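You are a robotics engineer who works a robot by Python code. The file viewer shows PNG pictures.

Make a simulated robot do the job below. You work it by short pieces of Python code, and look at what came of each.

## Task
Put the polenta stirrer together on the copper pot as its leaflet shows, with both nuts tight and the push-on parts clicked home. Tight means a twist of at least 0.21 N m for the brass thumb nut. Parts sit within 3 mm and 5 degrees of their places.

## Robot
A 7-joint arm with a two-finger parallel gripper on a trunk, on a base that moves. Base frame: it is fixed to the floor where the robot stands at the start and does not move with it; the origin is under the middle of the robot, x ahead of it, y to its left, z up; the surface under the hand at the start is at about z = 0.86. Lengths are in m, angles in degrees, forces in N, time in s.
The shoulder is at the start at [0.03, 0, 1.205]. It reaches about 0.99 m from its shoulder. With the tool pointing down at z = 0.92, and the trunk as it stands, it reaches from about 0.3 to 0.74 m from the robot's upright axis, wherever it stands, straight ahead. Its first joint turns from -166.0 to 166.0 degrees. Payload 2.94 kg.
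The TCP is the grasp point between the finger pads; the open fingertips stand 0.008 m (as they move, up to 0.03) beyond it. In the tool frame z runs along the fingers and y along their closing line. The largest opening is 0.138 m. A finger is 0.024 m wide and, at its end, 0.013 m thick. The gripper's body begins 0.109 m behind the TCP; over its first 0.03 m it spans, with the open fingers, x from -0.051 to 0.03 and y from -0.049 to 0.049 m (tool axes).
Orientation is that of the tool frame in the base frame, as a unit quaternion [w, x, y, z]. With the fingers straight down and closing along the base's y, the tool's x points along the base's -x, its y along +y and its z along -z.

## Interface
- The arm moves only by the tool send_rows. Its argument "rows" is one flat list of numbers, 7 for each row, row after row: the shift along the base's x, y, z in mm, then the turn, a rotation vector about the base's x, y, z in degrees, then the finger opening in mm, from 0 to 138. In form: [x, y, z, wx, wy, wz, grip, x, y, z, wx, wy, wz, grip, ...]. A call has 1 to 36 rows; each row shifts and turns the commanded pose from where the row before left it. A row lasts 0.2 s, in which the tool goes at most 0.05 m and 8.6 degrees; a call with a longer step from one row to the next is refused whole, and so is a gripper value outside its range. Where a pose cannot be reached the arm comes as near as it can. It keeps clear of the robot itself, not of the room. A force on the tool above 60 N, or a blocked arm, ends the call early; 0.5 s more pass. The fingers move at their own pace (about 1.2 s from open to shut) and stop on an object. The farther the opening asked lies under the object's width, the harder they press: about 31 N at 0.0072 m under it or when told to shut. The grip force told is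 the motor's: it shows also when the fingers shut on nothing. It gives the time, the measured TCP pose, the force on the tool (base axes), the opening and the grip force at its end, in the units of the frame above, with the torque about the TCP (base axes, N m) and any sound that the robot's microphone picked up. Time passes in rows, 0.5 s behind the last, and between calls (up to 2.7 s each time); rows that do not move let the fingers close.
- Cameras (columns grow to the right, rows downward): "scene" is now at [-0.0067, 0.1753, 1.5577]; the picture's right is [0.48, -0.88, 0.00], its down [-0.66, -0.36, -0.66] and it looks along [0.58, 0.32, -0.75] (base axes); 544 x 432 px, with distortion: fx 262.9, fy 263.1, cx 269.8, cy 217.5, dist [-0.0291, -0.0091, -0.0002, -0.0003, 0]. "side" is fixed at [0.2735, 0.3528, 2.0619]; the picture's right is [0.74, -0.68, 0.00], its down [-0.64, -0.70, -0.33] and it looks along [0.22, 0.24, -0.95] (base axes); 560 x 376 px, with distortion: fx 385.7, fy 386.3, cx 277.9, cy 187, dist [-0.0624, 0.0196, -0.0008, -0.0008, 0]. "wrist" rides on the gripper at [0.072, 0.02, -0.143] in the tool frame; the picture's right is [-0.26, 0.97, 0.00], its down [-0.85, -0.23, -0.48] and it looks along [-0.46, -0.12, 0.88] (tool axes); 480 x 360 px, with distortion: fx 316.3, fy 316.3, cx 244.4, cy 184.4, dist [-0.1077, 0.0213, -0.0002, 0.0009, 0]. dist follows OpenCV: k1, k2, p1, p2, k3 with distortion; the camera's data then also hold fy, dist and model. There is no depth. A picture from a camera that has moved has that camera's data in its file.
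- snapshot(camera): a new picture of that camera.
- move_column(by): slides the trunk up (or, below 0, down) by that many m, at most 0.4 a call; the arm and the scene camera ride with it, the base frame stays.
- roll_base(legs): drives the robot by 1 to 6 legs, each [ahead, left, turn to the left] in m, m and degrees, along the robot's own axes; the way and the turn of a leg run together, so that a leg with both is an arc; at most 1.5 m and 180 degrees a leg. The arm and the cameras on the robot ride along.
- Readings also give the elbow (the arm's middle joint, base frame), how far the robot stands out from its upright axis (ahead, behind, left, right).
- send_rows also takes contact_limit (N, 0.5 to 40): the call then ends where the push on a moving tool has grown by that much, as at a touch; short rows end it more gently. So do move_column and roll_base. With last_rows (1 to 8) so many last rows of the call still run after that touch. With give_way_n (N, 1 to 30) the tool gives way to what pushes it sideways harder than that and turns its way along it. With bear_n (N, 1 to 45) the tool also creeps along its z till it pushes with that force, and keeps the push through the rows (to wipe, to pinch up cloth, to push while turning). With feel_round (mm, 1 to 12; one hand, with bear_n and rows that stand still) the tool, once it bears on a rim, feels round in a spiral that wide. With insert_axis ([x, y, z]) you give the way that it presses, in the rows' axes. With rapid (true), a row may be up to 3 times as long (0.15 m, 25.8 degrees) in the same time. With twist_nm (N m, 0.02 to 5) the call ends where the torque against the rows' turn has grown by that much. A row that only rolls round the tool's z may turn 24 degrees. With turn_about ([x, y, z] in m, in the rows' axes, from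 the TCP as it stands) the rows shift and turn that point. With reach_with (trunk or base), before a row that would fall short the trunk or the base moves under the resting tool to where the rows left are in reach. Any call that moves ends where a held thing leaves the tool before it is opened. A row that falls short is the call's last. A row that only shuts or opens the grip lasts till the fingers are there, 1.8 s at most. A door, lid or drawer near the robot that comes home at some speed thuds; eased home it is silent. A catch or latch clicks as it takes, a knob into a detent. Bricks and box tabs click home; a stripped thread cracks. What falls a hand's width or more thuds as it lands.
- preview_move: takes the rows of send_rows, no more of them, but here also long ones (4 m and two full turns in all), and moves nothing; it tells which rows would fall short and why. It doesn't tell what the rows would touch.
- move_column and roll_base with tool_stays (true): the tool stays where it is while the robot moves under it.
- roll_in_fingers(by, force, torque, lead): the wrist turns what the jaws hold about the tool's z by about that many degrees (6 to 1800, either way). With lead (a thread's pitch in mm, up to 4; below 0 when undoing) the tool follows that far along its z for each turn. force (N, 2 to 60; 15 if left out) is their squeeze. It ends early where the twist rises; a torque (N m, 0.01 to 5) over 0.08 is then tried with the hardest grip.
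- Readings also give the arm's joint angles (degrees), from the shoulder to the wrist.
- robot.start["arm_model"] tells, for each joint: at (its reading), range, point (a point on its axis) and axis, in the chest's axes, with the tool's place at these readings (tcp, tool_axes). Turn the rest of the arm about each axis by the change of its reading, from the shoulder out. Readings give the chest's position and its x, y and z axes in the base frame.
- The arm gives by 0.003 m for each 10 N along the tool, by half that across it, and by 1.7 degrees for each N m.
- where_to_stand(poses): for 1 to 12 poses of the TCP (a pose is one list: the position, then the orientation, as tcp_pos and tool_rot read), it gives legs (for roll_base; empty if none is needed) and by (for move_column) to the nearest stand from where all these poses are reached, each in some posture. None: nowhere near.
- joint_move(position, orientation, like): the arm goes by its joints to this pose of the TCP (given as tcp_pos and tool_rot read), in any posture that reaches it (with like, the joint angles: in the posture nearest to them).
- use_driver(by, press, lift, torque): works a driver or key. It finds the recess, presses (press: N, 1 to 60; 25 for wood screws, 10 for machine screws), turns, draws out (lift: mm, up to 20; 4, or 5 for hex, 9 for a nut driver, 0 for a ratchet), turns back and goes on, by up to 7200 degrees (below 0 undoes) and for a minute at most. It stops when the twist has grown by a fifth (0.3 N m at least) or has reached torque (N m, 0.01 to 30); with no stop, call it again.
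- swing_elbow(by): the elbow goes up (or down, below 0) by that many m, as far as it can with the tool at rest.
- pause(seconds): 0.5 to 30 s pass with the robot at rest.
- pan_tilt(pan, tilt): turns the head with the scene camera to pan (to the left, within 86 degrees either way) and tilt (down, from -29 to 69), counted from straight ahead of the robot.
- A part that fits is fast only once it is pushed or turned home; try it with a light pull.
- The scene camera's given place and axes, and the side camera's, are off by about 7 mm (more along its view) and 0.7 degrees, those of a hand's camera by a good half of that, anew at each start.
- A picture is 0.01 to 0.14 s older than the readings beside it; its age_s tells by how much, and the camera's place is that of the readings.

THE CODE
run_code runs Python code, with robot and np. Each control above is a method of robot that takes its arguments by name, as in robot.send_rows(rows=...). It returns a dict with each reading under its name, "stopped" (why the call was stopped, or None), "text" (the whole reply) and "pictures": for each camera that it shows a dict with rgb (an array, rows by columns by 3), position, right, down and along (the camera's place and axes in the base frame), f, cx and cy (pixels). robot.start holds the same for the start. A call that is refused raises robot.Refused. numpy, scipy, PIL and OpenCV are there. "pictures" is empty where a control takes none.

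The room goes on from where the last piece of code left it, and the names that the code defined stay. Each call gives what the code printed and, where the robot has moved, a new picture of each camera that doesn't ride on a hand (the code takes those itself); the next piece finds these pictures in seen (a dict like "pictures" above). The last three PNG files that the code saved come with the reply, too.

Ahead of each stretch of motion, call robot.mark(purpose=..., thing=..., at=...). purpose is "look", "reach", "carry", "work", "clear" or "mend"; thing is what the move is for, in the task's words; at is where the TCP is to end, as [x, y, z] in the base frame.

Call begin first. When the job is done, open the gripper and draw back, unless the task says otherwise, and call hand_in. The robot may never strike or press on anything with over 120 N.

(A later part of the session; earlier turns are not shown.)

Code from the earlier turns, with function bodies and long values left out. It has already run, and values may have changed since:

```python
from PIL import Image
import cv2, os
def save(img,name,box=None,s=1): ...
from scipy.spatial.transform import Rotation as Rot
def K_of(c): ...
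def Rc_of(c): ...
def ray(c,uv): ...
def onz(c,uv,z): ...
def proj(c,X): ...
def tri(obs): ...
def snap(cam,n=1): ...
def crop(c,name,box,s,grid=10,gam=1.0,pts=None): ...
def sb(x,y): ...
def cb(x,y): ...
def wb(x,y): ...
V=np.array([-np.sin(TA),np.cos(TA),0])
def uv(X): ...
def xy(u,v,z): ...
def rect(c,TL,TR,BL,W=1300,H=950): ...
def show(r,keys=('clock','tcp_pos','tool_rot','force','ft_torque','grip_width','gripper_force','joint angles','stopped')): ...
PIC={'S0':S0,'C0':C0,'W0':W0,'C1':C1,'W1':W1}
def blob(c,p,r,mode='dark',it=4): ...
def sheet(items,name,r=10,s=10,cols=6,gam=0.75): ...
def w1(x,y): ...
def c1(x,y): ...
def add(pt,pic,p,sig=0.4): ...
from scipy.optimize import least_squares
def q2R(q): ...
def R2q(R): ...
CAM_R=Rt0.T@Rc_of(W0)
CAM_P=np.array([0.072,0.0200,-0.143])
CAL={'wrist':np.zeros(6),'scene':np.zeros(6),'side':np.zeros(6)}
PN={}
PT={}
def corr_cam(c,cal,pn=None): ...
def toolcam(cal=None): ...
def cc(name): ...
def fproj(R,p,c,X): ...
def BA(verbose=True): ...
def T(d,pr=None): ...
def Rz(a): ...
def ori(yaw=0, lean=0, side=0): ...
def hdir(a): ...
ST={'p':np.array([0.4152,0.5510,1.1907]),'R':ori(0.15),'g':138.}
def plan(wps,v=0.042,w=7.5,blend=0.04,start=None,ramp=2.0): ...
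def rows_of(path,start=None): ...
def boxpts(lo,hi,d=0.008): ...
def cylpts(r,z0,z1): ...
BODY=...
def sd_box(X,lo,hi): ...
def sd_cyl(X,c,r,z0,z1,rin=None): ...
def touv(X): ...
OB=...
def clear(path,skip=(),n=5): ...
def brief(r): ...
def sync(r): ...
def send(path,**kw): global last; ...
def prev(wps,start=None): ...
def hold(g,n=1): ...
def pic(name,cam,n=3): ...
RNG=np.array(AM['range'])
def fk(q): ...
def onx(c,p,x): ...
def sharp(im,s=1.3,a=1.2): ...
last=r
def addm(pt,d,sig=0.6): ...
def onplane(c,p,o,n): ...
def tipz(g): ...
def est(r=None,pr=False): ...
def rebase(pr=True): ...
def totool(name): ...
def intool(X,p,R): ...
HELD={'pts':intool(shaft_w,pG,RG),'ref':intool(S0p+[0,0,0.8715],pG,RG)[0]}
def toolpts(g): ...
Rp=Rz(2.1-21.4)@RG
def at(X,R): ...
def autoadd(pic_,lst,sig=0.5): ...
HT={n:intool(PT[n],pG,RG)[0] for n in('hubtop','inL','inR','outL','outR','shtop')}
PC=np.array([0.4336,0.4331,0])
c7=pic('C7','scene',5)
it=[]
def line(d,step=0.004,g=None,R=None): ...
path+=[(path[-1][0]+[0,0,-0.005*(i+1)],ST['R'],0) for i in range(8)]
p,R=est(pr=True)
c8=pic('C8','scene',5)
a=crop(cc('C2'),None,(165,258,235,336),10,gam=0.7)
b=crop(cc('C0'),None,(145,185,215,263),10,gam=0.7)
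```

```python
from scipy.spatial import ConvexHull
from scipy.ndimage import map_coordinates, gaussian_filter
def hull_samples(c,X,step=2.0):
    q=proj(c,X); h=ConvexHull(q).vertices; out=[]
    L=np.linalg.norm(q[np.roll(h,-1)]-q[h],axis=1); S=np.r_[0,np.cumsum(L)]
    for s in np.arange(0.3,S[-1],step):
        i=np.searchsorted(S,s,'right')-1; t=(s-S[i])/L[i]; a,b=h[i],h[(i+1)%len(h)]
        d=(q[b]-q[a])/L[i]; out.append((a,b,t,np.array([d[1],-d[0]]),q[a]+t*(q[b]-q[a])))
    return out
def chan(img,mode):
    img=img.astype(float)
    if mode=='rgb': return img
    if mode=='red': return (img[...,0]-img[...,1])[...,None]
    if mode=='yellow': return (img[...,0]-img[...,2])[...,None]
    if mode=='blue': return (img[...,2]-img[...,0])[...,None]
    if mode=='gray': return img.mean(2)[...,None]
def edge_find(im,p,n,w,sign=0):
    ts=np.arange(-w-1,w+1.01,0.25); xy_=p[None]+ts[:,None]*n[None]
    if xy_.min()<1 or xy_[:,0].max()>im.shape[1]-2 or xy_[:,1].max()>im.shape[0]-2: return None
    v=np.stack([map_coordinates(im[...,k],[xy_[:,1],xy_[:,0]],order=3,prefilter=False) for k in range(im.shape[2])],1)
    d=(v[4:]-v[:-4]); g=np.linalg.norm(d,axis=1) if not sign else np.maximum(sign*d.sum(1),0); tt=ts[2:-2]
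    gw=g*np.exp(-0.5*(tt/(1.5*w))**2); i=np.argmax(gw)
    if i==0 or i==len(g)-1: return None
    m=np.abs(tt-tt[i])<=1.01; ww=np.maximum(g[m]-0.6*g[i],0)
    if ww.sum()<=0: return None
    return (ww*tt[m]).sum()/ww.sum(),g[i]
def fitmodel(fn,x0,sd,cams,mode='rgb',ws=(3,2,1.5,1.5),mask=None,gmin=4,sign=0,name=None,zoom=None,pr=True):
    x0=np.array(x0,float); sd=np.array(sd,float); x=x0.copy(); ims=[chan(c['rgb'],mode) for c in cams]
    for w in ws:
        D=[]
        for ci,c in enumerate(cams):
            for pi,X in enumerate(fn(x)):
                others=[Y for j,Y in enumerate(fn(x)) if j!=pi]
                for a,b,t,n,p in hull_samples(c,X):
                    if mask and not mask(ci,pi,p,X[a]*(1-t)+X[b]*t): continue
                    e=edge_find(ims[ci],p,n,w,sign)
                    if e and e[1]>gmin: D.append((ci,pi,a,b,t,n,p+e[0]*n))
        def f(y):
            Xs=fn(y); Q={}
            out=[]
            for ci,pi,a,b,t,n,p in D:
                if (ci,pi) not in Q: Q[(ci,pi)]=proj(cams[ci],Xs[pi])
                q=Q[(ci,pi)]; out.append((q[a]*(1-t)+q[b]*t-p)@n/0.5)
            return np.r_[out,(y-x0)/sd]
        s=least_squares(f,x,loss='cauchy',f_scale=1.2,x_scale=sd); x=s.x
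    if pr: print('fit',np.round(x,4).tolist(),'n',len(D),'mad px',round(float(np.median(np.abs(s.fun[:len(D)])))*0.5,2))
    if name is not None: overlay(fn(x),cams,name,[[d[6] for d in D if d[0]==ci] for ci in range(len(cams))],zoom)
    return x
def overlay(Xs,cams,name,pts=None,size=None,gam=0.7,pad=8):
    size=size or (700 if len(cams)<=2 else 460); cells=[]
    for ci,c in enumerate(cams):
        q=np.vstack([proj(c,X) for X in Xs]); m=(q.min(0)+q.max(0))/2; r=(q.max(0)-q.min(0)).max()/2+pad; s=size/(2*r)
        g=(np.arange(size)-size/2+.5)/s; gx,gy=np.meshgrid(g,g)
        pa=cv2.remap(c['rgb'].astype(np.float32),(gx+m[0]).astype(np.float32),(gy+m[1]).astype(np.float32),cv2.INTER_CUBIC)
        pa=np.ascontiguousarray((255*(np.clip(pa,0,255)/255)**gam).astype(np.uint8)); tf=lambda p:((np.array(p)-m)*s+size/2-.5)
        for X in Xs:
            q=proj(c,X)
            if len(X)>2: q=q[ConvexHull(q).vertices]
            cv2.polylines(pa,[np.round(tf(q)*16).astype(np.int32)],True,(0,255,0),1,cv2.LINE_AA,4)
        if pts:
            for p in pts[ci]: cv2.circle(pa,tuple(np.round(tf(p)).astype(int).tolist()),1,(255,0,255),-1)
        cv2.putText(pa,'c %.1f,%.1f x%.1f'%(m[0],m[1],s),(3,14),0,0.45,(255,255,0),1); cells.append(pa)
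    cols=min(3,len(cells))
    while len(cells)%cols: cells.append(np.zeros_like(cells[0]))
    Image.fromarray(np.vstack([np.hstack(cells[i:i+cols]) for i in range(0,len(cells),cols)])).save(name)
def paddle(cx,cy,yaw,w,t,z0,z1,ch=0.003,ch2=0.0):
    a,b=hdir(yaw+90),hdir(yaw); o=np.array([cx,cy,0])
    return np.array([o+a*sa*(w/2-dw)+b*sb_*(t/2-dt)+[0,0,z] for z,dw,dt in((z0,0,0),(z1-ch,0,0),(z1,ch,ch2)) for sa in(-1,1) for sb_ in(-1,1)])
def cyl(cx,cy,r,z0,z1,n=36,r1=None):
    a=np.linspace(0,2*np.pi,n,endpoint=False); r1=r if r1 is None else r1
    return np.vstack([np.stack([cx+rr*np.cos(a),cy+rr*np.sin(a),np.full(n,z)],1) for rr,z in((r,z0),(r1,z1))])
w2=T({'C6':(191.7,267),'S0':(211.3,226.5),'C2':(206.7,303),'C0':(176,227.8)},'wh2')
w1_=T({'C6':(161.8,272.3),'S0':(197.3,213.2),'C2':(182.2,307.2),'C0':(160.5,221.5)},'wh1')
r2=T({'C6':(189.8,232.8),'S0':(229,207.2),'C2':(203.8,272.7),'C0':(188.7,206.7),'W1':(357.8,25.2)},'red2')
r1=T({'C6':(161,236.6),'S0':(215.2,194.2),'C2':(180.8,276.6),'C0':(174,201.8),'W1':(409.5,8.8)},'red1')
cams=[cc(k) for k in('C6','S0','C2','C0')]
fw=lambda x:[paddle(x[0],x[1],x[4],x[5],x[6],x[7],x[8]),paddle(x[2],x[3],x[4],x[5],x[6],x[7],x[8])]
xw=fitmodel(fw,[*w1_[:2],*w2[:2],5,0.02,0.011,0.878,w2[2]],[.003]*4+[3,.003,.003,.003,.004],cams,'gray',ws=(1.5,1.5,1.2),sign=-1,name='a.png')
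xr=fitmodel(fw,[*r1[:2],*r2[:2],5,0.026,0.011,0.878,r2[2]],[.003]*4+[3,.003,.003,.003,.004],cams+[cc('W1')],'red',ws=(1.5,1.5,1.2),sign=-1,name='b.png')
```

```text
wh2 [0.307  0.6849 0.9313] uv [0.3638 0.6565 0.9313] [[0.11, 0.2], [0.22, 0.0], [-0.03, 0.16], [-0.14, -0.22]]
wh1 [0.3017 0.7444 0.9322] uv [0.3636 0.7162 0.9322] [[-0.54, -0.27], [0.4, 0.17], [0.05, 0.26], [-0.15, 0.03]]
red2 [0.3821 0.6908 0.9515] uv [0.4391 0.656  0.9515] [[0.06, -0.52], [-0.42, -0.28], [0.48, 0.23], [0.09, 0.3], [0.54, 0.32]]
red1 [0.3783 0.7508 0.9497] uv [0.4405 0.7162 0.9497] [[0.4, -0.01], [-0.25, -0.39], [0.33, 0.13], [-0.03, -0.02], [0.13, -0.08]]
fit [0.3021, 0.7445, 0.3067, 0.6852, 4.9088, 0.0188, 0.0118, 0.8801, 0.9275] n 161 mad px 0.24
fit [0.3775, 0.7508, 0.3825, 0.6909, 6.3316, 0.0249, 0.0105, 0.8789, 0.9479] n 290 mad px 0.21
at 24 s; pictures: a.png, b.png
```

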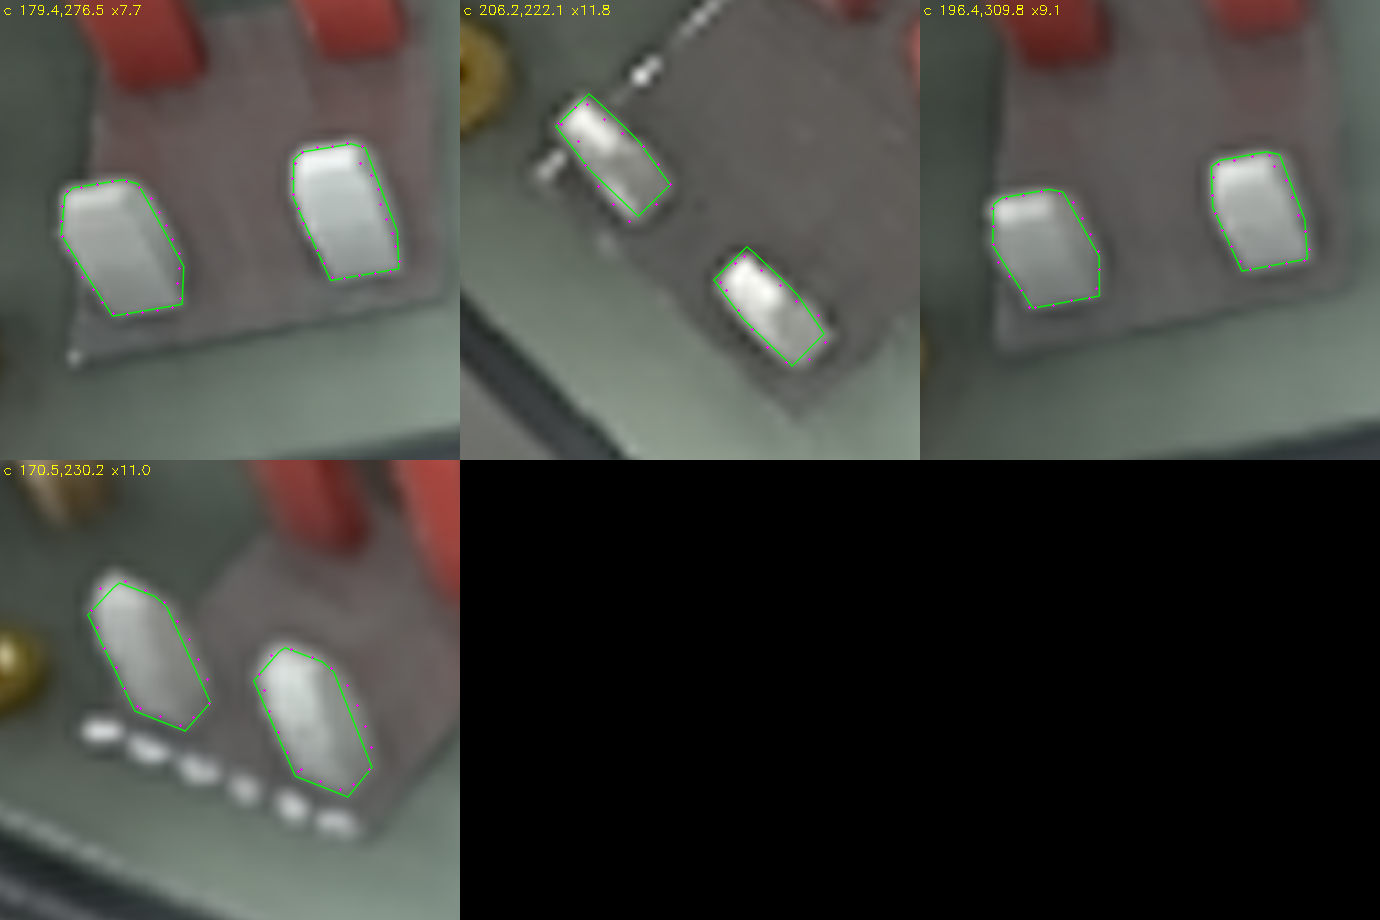

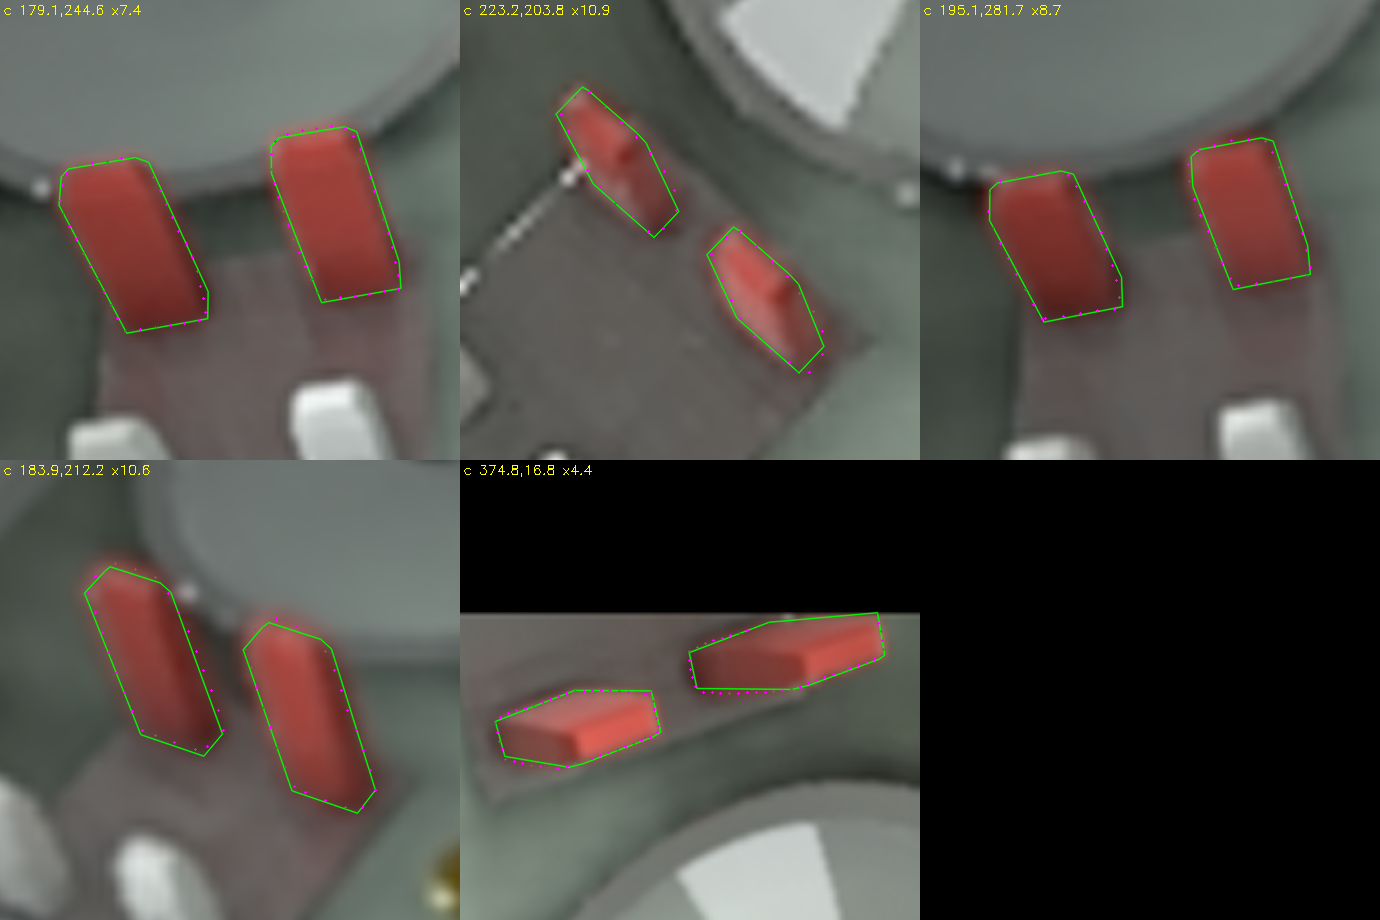

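```python
BODY['cam']=np.vstack([boxpts([-.015,-.015,-.03],[.015,.015,0.002],0.005)@CAM_R.T+CAM_P,boxpts([0.03,0.005,-0.18],[0.08,0.03,-0.165])])
st=PIC['C7']['rd']; R7=q2R(st['tool_rot']); p7=np.array(st['tcp_pos'])
overlay([boxpts([-.015,-.015,-.03],[.015,.015,0.002])@CAM_R.T@R7.T+R7@CAM_P+p7,BODY['body']@R7.T+p7],[cc('C7')],'a.png',size=900)
HELD={'pts':None}
OB['shaft']=lambda X:np.minimum(np.minimum(sd_cyl(X,PC,0.007,0.87,1.056),sd_cyl(X,PC,0.0065,0.87,1.093)),sd_cyl(X,PC,0.021,0.87,0.91))
def ob_cyl(c,r,z1,z0=0.86): 
    c=np.array(c); return lambda X:sd_cyl(X,c,r,z0,z1)
def ob_pad(cx,cy,yaw,w,t,z0,z1):
    Rm=Rz(yaw); return lambda X:sd_box((X-[cx,cy,0])@Rm,[-t/2,-w/2,z0],[t/2,w/2,z1])
W1p=np.array([0.3018,0.7446]);W2p=np.array([0.3068,0.6850]);R1p=np.array([0.3775,0.7508]);R2p=np.array([0.3825,0.6910])
OB['wh1']=ob_pad(*W1p,5,.019,.012,.87,.93);OB['wh2']=ob_pad(*W2p,5,.019,.012,.87,.93);OB['red1']=ob_pad(*R1p,5,.025,.012,.87,.95);OB['red2']=ob_pad(*R2p,5,.025,.012,.87,.95)
hT=T({'S0':sb(176,410),'C0':cb(194,520),'C2':(149.8,293.3)},'handle'); sT=T({'S0':sb(111,437),'C0':cb(118,552),'C2':(139,312)},'spacerL')
OB['handle']=ob_cyl(hT,0.013,0.93);OB['spL']=ob_cyl(sT,0.01,0.928);OB['bush']=ob_cyl(PT['bush'],0.016,0.892);OB['nutL']=ob_cyl(PT['nutL'],0.016,0.887)
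AD=hdir(92.1)
def grasp_pose(X,R,g,along=0.0):   # TCP so that the fingertips' middle is at X
    return np.array(X,float)-R[:,2]*(tipz(g)-along)
for side in (1,-1):
  for lean in (8,11,14):
    R=ori(2.1-90*side,lean); X=PC+side*AD*0.0405+[0,0,0.917]
    print(side,lean,clear([(grasp_pose(X,R,12),R,g) for g in(12,26)],skip=('mat',),n=4))
  for lean in (0,4):
    R=ori(2.1-90*side,lean); X=PC+side*AD*0.071+[0,0,0.937]
    print('red',side,lean,clear([(grasp_pose(X,R,12),R,g) for g in(12,24)],skip=('mat',),n=4))
```

```text
handle [0.3566 0.8376 0.9184] uv [0.4262 0.8045 0.9184] [[0.22, -0.03], [-0.31, 0.13], [0.06, -0.16]]
spacerL [0.3045 0.8513 0.9271] uv [0.3754 0.8225 0.9271] [[0.11, -0.12], [-0.43, 0.33], [0.26, -0.51]]
1 8 [('shaft', 3.5, 'body', 0), ('postL', 20.1, 'cam', 0), ('pot', 24.8, 'fing', 1), ('bush', 125.5, 'fing', 1)]
1 11 [('shaft', 10.8, 'body', 0), ('postL', 20.1, 'cam', 0), ('pot', 21.8, 'fing', 1), ('bush', 124.3, 'fing', 1)]
1 14 [('shaft', 13.0, 'fing', 0), ('pot', 18.4, 'fing', 1), ('postL', 20.8, 'cam', 0), ('bush', 122.6, 'fing', 1)]
red 1 0 [('pot', 5.5, 'fing', 1), ('shaft', 13.9, 'body', 0), ('postL', 34.5, 'body', 0), ('bush', 103.9, 'fing', 1)]
red 1 4 [('pot', 2.9, 'fing', 1), ('shaft', 23.5, 'body', 0), ('postL', 26.1, 'body', 0), ('bush', 103.6, 'fing', 1)]
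-1 8 [('shaft', 3.5, 'body', 0), ('postR', 20.1, 'cam', 0), ('pot', 24.8, 'fing', 1), ('postL', 136.6, 'body', 0)]
-1 11 [('shaft', 10.8, 'body', 0), ('postR', 20.1, 'cam', 0), ('pot', 21.8, 'fing', 1), ('postL', 144.2, 'body', 0)]
-1 14 [('shaft', 13.0, 'fing', 0), ('pot', 18.5, 'fing', 1), ('postR', 20.7, 'cam', 0), ('postL', 151.9, 'body', 0)]
red -1 0 [('pot', 5.5, 'fing', 1), ('shaft', 13.9, 'body', 0), ('postR', 34.5, 'body', 0), ('postL', 148.7, 'body', 0)]
red -1 4 [('pot', 2.9, 'fing', 1), ('shaft', 23.5, 'body', 0), ('postR', 26.1, 'body', 0), ('postL', 158.9, 'body', 0)]
at 24 s; pictures: a.png
```

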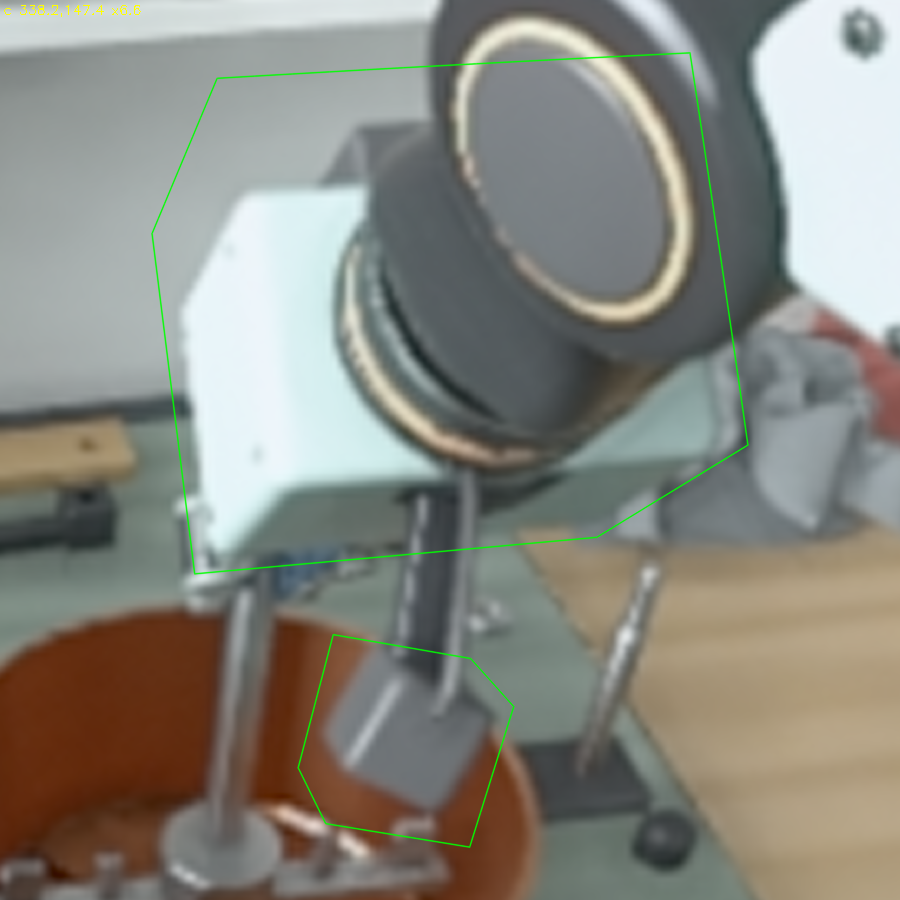

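```python
rebase(False); ST['g']=0
robot.mark(purpose='work',thing='stirrer shaft',at=list(ST['p']-[0,0,0.002]))
r=send(line([0,0,-0.004],0.002)); p,R=est(pr=True)
```

```text
t 24.1 tcp [0.4257, 0.4334, 1.0426] err [-0.6  0.2  4. ] [ 0.14 -0.4   0.01] F [-0.8, -2.1, 6.3] M [-0.02, -0.03, -0.02] w 0.014 30.6 J [-38.2, -26.3, -28.4, 139.5, -35.8, 27.9, 32.4] stop None
    ["joints allow a turn about the tool's z of: [110.0, -240.0]"]
  est [0.4259 0.4333 1.0434] vs cmd [-0.5  0.1  4.8] [ 0.2  -0.34  0.01] cam-tcp [ 0.4 -0.3  1.6]
at 24 s; pictures: scene, side
```

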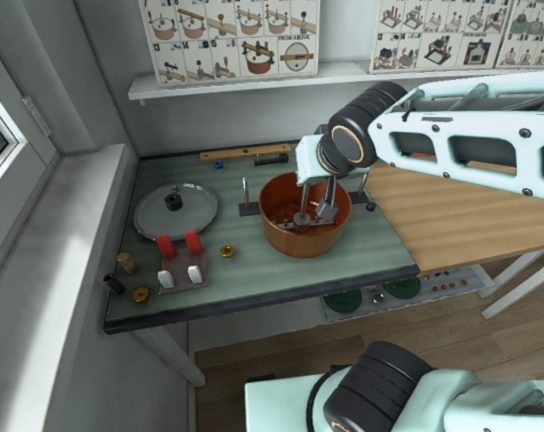

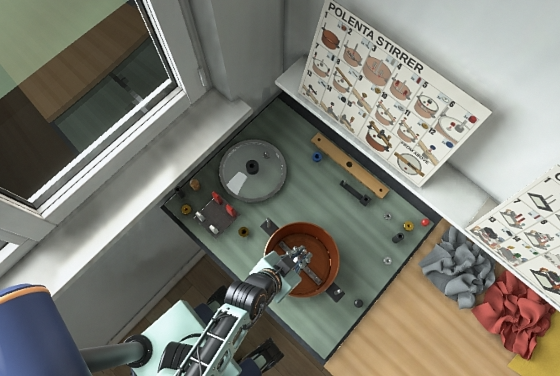

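```python
Rw=ori(4.9-90,12); Xw=np.r_[W2p,0.910]+V*0.0005
Gw=grasp_pose(Xw,Rw,12)
p0=ST['p']+[0,0,0.0025]
rel=[(p0,ST['R'],0),(p0,ST['R'],40)]
s1={'p':p0+[0,0,0.001],'R':ST['R'],'g':40}
wps=[(p0+[-0.022,0,0.055],ori(2,37),40),([0.36,0.52,1.135],ori(-30,26),40,0.06),([Gw[0],Gw[1],1.07],Rw,40,0.04),(Gw+[0,0,0.055],Rw,40)]
path=plan(wps,start=s1); print(clear(path,n=6),len(path))
pv=robot.preview_move(rows=rows_of(rel+path))['text']; print(pv)
if 'every row' in pv:
    robot.mark(purpose='clear',thing='stirrer shaft',at=list(wps[0][0]))
    send(rel)
    robot.mark(purpose='reach',thing='white paddle',at=list(Gw))
    r=send(path); est(pr=True)
    c=pic('W9','wrist',3); c9=pic('C9','scene',5); s9=pic('S9','side',5)
    crop(c,'a.png',(0,0,480,360),3,grid=20,gam=0.7,pts=proj(c,paddle(*W2p,4.9,.018,.012,.879,.929)))
```

```text
[('shaft', 4.0, 'fing', 2), ('wh2', 35.0, 'fing', 17), ('red2', 38.8, 'fing', 17), ('wall', 47.8, 'cam', 16), ('wh1', 51.7, 'fing', 17), ('red1', 52.3, 'fing', 17)] 18
would fall short: row 19 (row 19: joint 1 at its end (1 is at the shoulder); short by 0.028 m and 0.0 degrees; another posture of the arm reaches the last pose; with reach_with the robot looks for a place from which the rows are in reach)
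at 24 s; pictures: scene, side
```

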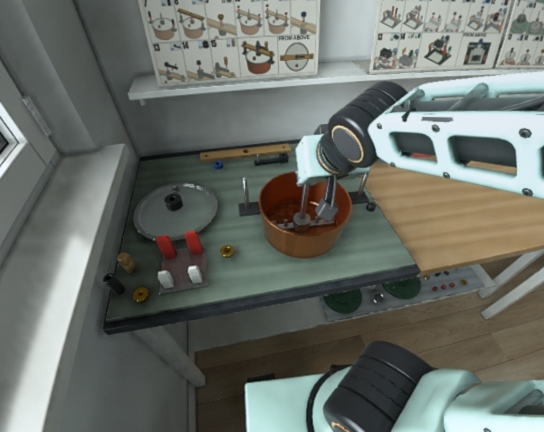

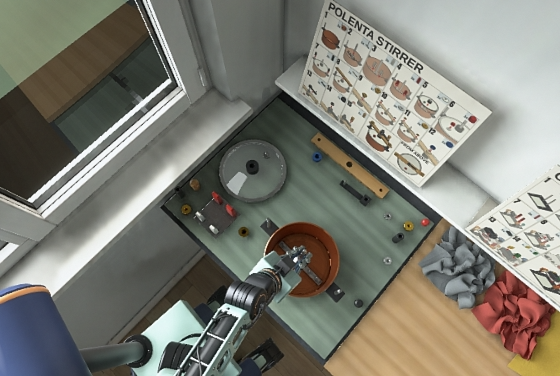

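```python
def pvshift(wps,dz):
    w=[(np.array(a[0])-[0,0,dz],a[1],40) for a in wps]
    return robot.preview_move(rows=rows_of(w))['text']
RL=ori(2.1-90,12); GL=grasp_pose(PC+AD*0.0405+[0,0,0.917],RL,12)
Rw2=ori(4.9+90,12); Gw2=grasp_pose(np.r_[W1p,0.910],Rw2,12); RR=ori(2.1+90,12); GR=grasp_pose(PC-AD*0.0405+[0,0,0.917],RR,12)
up=np.array([0,0,1.])
for dz in (0.10,0.14,0.17,0.19):
    seq=[([0.39,0.54,1.14],ori(-35,24)),([Gw[0],Gw[1],1.07],Rw),(Gw,Rw),(Gw+0.12*up,Rw),(GL+0.14*up,RL),(GL,RL),(GL+0.16*up,RL),([0.36,0.62,1.12],ori(0,0)),(Gw2+0.12*up,Rw2),(Gw2,Rw2),(Gw2+0.14*up,Rw2),(GR+0.16*up,RR),(GR,RR)]
    print(dz,pvshift(seq,dz))
```

```text
0.1 would fall short: row 2, 3, 4 (row 2: joint 1, 7 at its end (1 is at the shoulder); short by 0.013 m and 2.0 degrees; another posture of the arm reaches the last pose; with reach_with the robot looks for a place from which the rows are in reach)
0.14 would fall short: row 2, 3, 4 (row 2: joint 1 at its end (1 is at the shoulder); short by 0.03 m and 8.0 degrees; another posture of the arm reaches the last pose; with reach_with the robot looks for a place from which the rows are in reach)
0.17 would fall short: row 2, 3, 4 (row 2: joint 1, 7 at its end (1 is at the shoulder); short by 0.04 m and 11.0 degrees; another posture of the arm reaches the last pose; with reach_with the robot looks for a place from which the rows are in reach)
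0.19 would fall short: row 2, 3, 4, 5 (row 2: joint 1, 7 at its end (1 is at the shoulder); short by 0.046 m and 13.0 degrees; another posture of the arm reaches the last pose; with reach_with the robot looks for a place from which the rows are in reach)
at 24 s; pictures: scene, side
```

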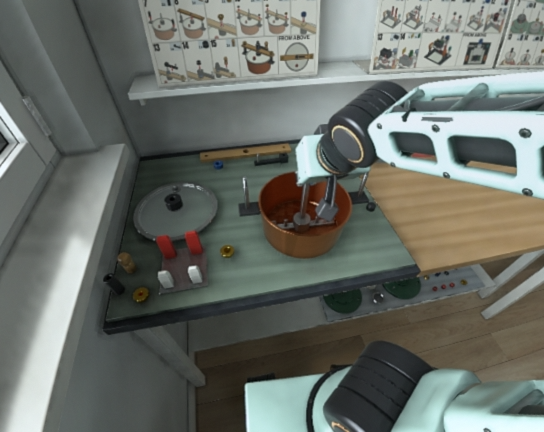

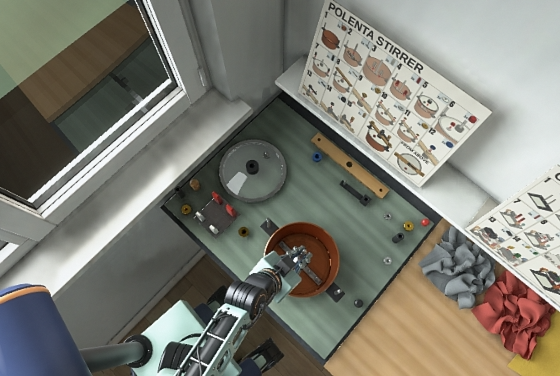

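```python
def ik(p,R,q0,it=200,wts=None):
    q=np.array(q0,float); q00=q.copy()
    for i in range(it):
        P,Q,J,A=fk(q); e=np.r_[p-P,0.2*Rot.from_matrix(R@Q.T).as_rotvec()]
        Jm=np.vstack([np.cross(A,P-J).T,0.2*A.T]); Ji=Jm.T@np.linalg.inv(Jm@Jm.T+1e-5*np.eye(6))
        dq=Ji@e+(np.eye(7)-Ji@Jm)@np.radians(q00-q)*(0.1 if i<it-30 else 0); dq*=min(1,0.2/np.abs(dq).max()); q=np.clip(q+np.degrees(dq),RNG[:,0],RNG[:,1])
    return q,np.linalg.norm(e)
CH=np.array(last['chest position']); print(CH,last['elbow'],fk(last['joint angles'])[0]+CH,fk(last['joint angles'])[2][3]+CH)
for dz in (0.0,0.12,0.17):
  for nm,mid in [('a',[([0.44,0.44,1.17],ori(-10,8))]),('b',[([0.50,0.50,1.17],ori(-20,15))]),('c',[([0.52,0.60,1.17],ori(-30,20))]),('d',[([0.40,0.60,1.17],ori(0,40)),([0.40,0.68,1.15],ori(-20,25))])]:
    seq=mid+[([Gw[0],Gw[1],1.07],Rw),(Gw,Rw),(Gw+0.12*up,Rw),(GL+0.14*up,RL),(GL,RL)]
    print(dz,nm,pvshift(seq,dz)[:110])
```

```text
[1.0000e-03 4.2780e-01 1.0353e+00] [-0.0633, 0.334, 1.3713] [0.42679728 0.43488623 1.0420119 ] [-0.06309634  0.33306705  1.37138949]
0.0 a would fall short: row 3, 4 (row 3: joint 1 at its end (1 is at the shoulder); short by 0.098 m and 0.0 degrees
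0.0 b would fall short: row 3, 4 (row 3: joint 1 at its end (1 is at the shoulder); short by 0.087 m and 0.0 degrees
0.0 c would fall short: row 3, 4 (row 3: joint 1 at its end (1 is at the shoulder); short by 0.081 m and 0.0 degrees
0.0 d would fall short: row 4, 5 (row 4: joint 1 at its end (1 is at the shoulder); short by 0.099 m and 0.0 degrees
0.12 a would fall short: row 2, 3, 4 (row 2: joint 1, 7 at its end (1 is at the shoulder); short by 0.015 m and 4.0 d
0.12 b every row is in reach
0.12 c would fall short: row 2, 3, 4 (row 2: joint 1 at its end (1 is at the shoulder); short by 0.05 m and 10.0 degr
0.12 d would fall short: row 3, 4, 5 (row 3: joint 1 at its end (1 is at the shoulder); short by 0.083 m and 43.0 deg
0.17 a every row is in reach
0.17 b every row is in reach
0.17 c every row is in reach
0.17 d would fall short: row 3, 4, 5 (row 3: joint 1 at its end (1 is at the shoulder); short by 0.103 m and 55.0 deg
at 24 s; pictures: scene, side
```

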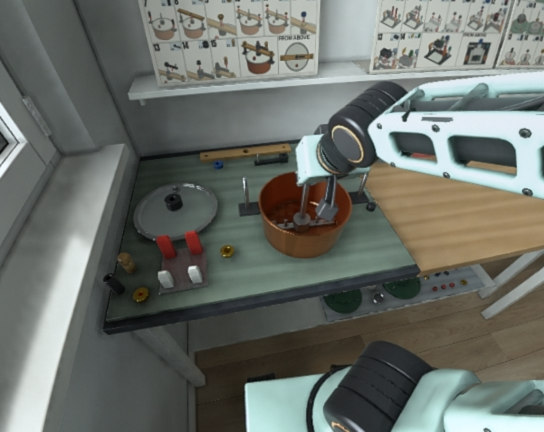

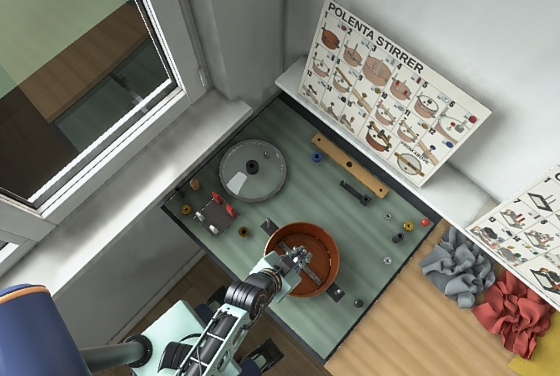

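```python
robot.mark(purpose='clear',thing='stirrer shaft',at=list(p0+[0,0,0.17]))
send(rel)
r=robot.move_column(by=0.17); last=r; ST['p']=ST['p']+[0,0,0.17]; brief(r); rebase(); print(r['chest position'])
ok=False
for mid in ([0.44,0.46,1.18],[0.47,0.47,1.17],[0.50,0.48,1.17]):
    wps=[(mid,ori(-15,10),40,0.05),([Gw[0]+0.01,Gw[1]-0.01,1.07],Rw,40,0.05),(Gw+[0,0,0.055],Rw,40)]
    path=plan(wps); pv=robot.preview_move(rows=rows_of(path))['text']; print(clear(path,n=4),len(path),pv)
    if 'every row' in pv: ok=True;break
if ok:
    robot.mark(purpose='reach',thing='white paddle',at=list(Gw))
    r=send(path); est(pr=True)
    c=pic('W9','wrist',3); c9=pic('C9','scene',5); s9=pic('S9','side',5)
    crop(c,'a.png',(0,0,480,360),3,grid=20,gam=0.7,pts=proj(c,paddle(*W2p,4.9,.018,.012,.879,.929)))
```

```text
t 25.0 tcp [0.4262, 0.4347, 1.0418] err [-0.1  1.5  0.7] [0.13 0.11 0.  ] F [0.9, 0.5, -1.3] M [0.04, -0.02, -0.02] w 0.0403 0.0 J [-38.5, -26.2, -28.5, 139.3, -35.4, 28.3, 32.1] stop None
    ["joints allow a turn about the tool's z of: [110.0, -240.0]"]
t 27.6 tcp [0.4257, 0.4325, 1.2107] err [-0.6 -0.7 -0.4] [0.13 0.11 0.  ] F [-0.2, 0.2, 0.0] M [0.0, 0.02, 0.01] w 0.0403 0.0 J [-38.2, -26.0, -28.4, 139.4, -35.2, 28.1, 31.9] stop None
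  est [0.4264 0.4334 1.21  ] vs cmd [ 0.   0.3 -1.1] [ 0.17  0.11 -0.01] cam-tcp [ 1.4  1.9 -1.3]
[0.0005, 0.4281, 1.2052]
[('wh2', 35.0, 'fing', 18), ('red2', 38.8, 'fing', 18), ('postL', 46.2, 'fing', 10), ('shaft', 47.1, 'fing', 6)] 19 every row is in reach
t 31.8 tcp [0.3063, 0.6954, 0.9931] err [ 0.1  3.8 -0.7] [-0.44  0.22 -0.28] F [0.4, 0.0, -0.1] M [-0.05, -0.02, 0.01] w 0.0403 0.0 J [-68.4, 26.7, -21.5, 117.4, 1.0, 46.3, 132.7] stop None
    ["joints allow a turn about the tool's z of: [80.0, -360.0]"]
  est [0.3066 0.695  0.9937] vs cmd [ 0.4  3.4 -0.1] [-0.42  0.24 -0.29] cam-tcp [ 0.7 -0.9  1.2]
at 32 s; pictures: scene, side, a.png
```

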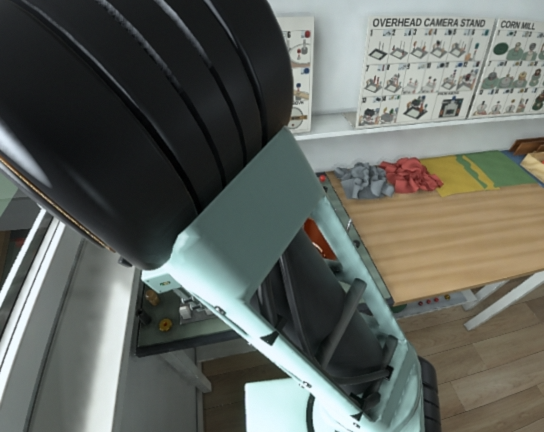

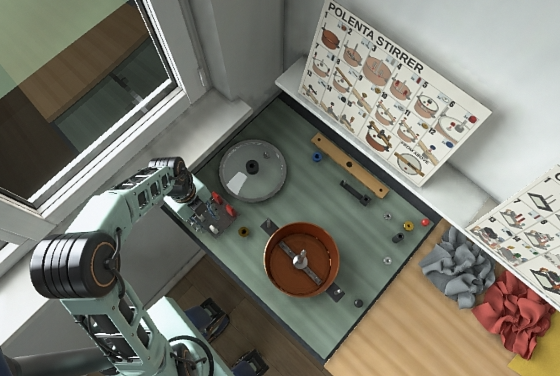

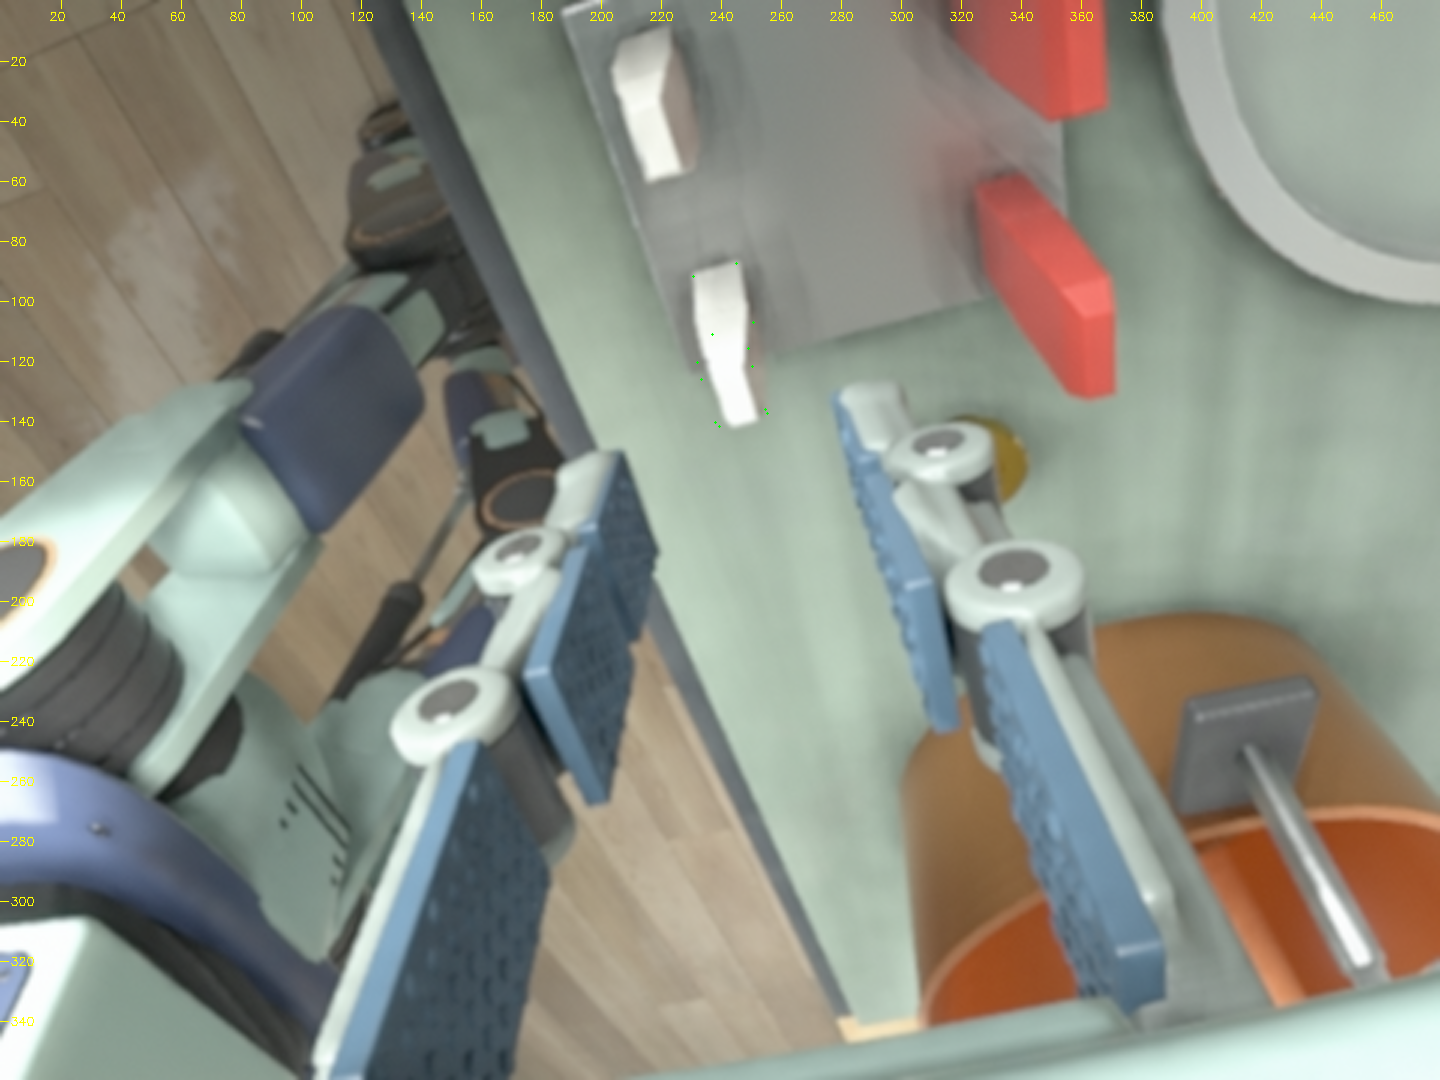

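```python
print(last['elbow'])
a=crop(c,None,(185,0,275,150),7,gam=1.3); b=crop(c,None,(300,0,390,150),7,gam=1.0)
Image.fromarray(np.hstack([a,b])).save('a.png')
crop(s9,'b.png',(255,210,350,305),12,gam=0.7)
```

```text
[0.1145, 0.6005, 1.5132]
at 32 s; pictures: a.png, b.png
```

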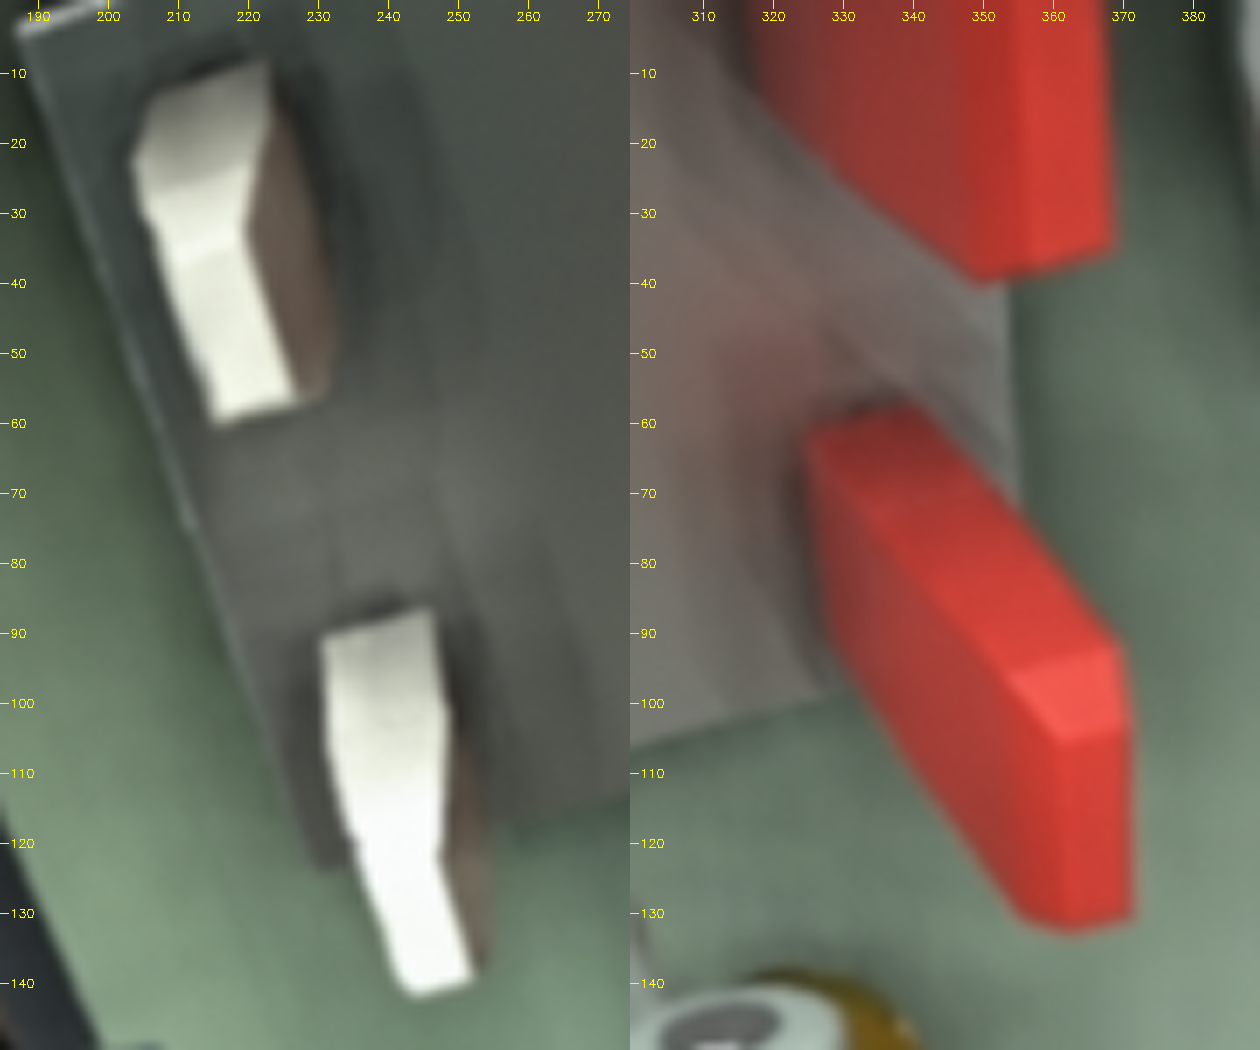

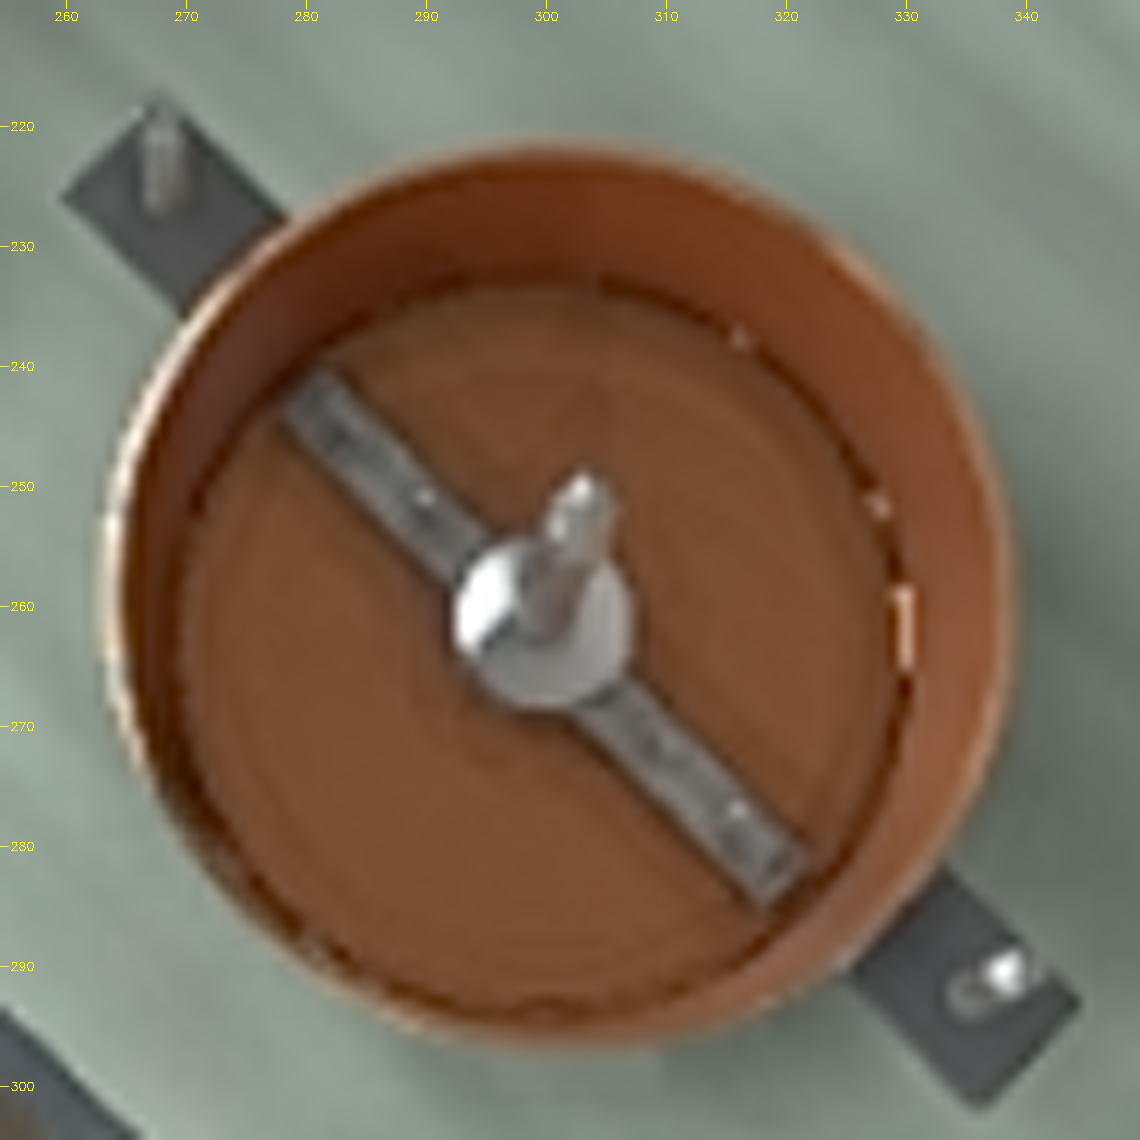

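```python
def paddle(cx,cy,yaw,w,t,z0,z1,h=0.008,dw=0.0015,dt=0.0025):
    a,b=hdir(yaw+90),hdir(yaw); o=np.array([cx,cy,0])
    return np.array([o+a*sa*(w/2-d1)+b*sb_*(t/2-d2)+[0,0,z] for z,d1,d2 in((z0,0,0),(z1-h,0,0),(z1,dw,dt)) for sa in(-1,1) for sb_ in(-1,1)])
# index: ring*4 + (sa>0)*2 + (sb>0)
addm('wh2',{'C6':(191.7,267),'S0':(211.3,226.5),'C2':(206.7,303),'C0':(176,227.8),'W9':(244.6,131.6)},0.6)
addm('wh1',{'C6':(161.8,272.3),'S0':(197.3,213.2),'C2':(182.2,307.2),'C0':(160.5,221.5),'W9':(217.6,47.2)},0.6)
addm('red2',{'C6':(189.8,232.8),'S0':(229,207.2),'C2':(203.8,272.7),'C0':(188.7,206.7),'W1':(357.8,25.2),'W9':(366.2,118.3)},0.6)
add('postL','W9',(455.3,322.8),1.0)
BA(False); print({k:np.round(PT[k],4) for k in('wh1','wh2','red2','postL','pin')},np.round(CAL['wrist'][:3]*1e3,1),np.round(np.degrees(CAL['wrist'][3:]),2),np.round(PN['W9'][:3]*1e3,1))
c=cc('W9')
cor=[(1,2,(230.5,90.5)),(1,3,(246.4,86.2)),(1,8,(241.6,141.9)),(1,9,(252.4,139.5)),(1,11,(247.4,121.6)),(0,2,(205.9,13.4)),(0,3,(222.8,7.8)),(0,10,(208.8,37.4)),(0,11,(219.6,32.6)),(0,8,(215.2,60.9)),(0,9,(226.9,57.1))]
def fw(x): return [paddle(x[0],x[1],*x[4:]),paddle(x[2],x[3],*x[4:])]
x0=np.array([*PT['wh1'][:2],*PT['wh2'][:2],4.9,.018,.012,.879,PT['wh2'][2],.008,.0015,.0025]); sd=np.array([.002]*4+[2,.003,.002,.003,.0015,.003,.002,.002])
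s=least_squares(lambda x:np.r_[np.concatenate([(proj(c,fw(x)[i][j])[0]-p)/0.7 for i,j,p in cor]),(x-x0)/sd],x0,x_scale=sd); xw=s.x; print(np.round(xw,4),np.round(s.fun,1))
cor=[(2,(324.5,60.9)),(3,(340.2,56.9)),(6,(353.5,95.9)),(7,(369.5,91.6)),(10,(360.6,105.5)),(11,(370.9,102.6)),(8,(361.6,133.1)),(9,(371.8,130.9))]
x0=np.array([*PT['red2'][:2],4.9,.025,.012,.879,PT['red2'][2],.008,.0015,.0025]); sd=np.array([.002]*2+[2,.003,.002,.003,.0015,.003,.002,.002])
s=least_squares(lambda x:np.r_[np.concatenate([(proj(c,paddle(*x)[j])[0]-p)/0.7 for j,p in cor]),(x-x0)/sd],x0,x_scale=sd); xr=s.x; print(np.round(xr,4),np.round(s.fun,1))
overlay(fw(xw)+[paddle(*xr)],[c,cc('C6')],'a.png')
s9=cc('S9')
print('arm ends',[np.round(onz(s9,p,0.886),4) for p in [(277.6,243.4),(281.6,239.5),(321.6,281),(317.6,285)]],'top',onz(s9,(303,250.8),1.091),'hub',onz(s9,(299.7,261.2),0.909))
```

```text
{'wh1': array([0.3017, 0.7432, 0.9333]), 'wh2': array([0.3067, 0.6838, 0.9336]), 'red2': array([0.383 , 0.6898, 0.9537]), 'postL': array([0.4293, 0.5651, 1.0501]), 'pin': array([0.4344, 0.4331, 0.9024])} [-2.  -1.2  0.2] [-0.13 -0.05  0.31] [-0.4  0.2  4.9]
[3.0170e-01 7.4320e-01 3.0670e-01 6.8310e-01 4.0522e+00 1.9600e-02
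 1.2700e-02 8.8090e-01 9.3330e-01 8.0000e-03 2.6000e-03 2.7000e-03] [ 0.  -0.5 -0.9 -0.2  1.1 -0.1 -0.2 -0.2 -0.2  0.7 -0.1  0.2  0.7  0.7
 -1.5 -1.1  0.5  0.7  0.3 -0.5  0.3  0.2  0.   0.   0.  -0.4 -0.4  0.5
  0.4  0.6 -0.2  0.   0.6  0.1]
[3.8380e-01 6.8940e-01 4.6933e+00 2.5800e-02 1.1100e-02 8.8060e-01
 9.5340e-01 8.3000e-03 2.7000e-03 2.3000e-03] [ 1.6 -0.7 -0.8 -0.1 -1.8  0.5  0.5  0.4  0.1 -0.3  0.4  0.1  0.2  0.1
 -0.2 -0.2  0.4 -0.2 -0.1  0.3 -0.5  0.5 -0.2  0.1  0.6 -0.1]
arm ends [array([0.4252, 0.5201, 0.886 ]), array([0.4425, 0.5208, 0.886 ]), array([0.4455, 0.348 , 0.886 ]), array([0.4286, 0.3477, 0.886 ])] top [0.4333948  0.43406092 1.091     ] hub [0.43465777 0.43330227 0.909     ]
at 32 s; pictures: a.png
```

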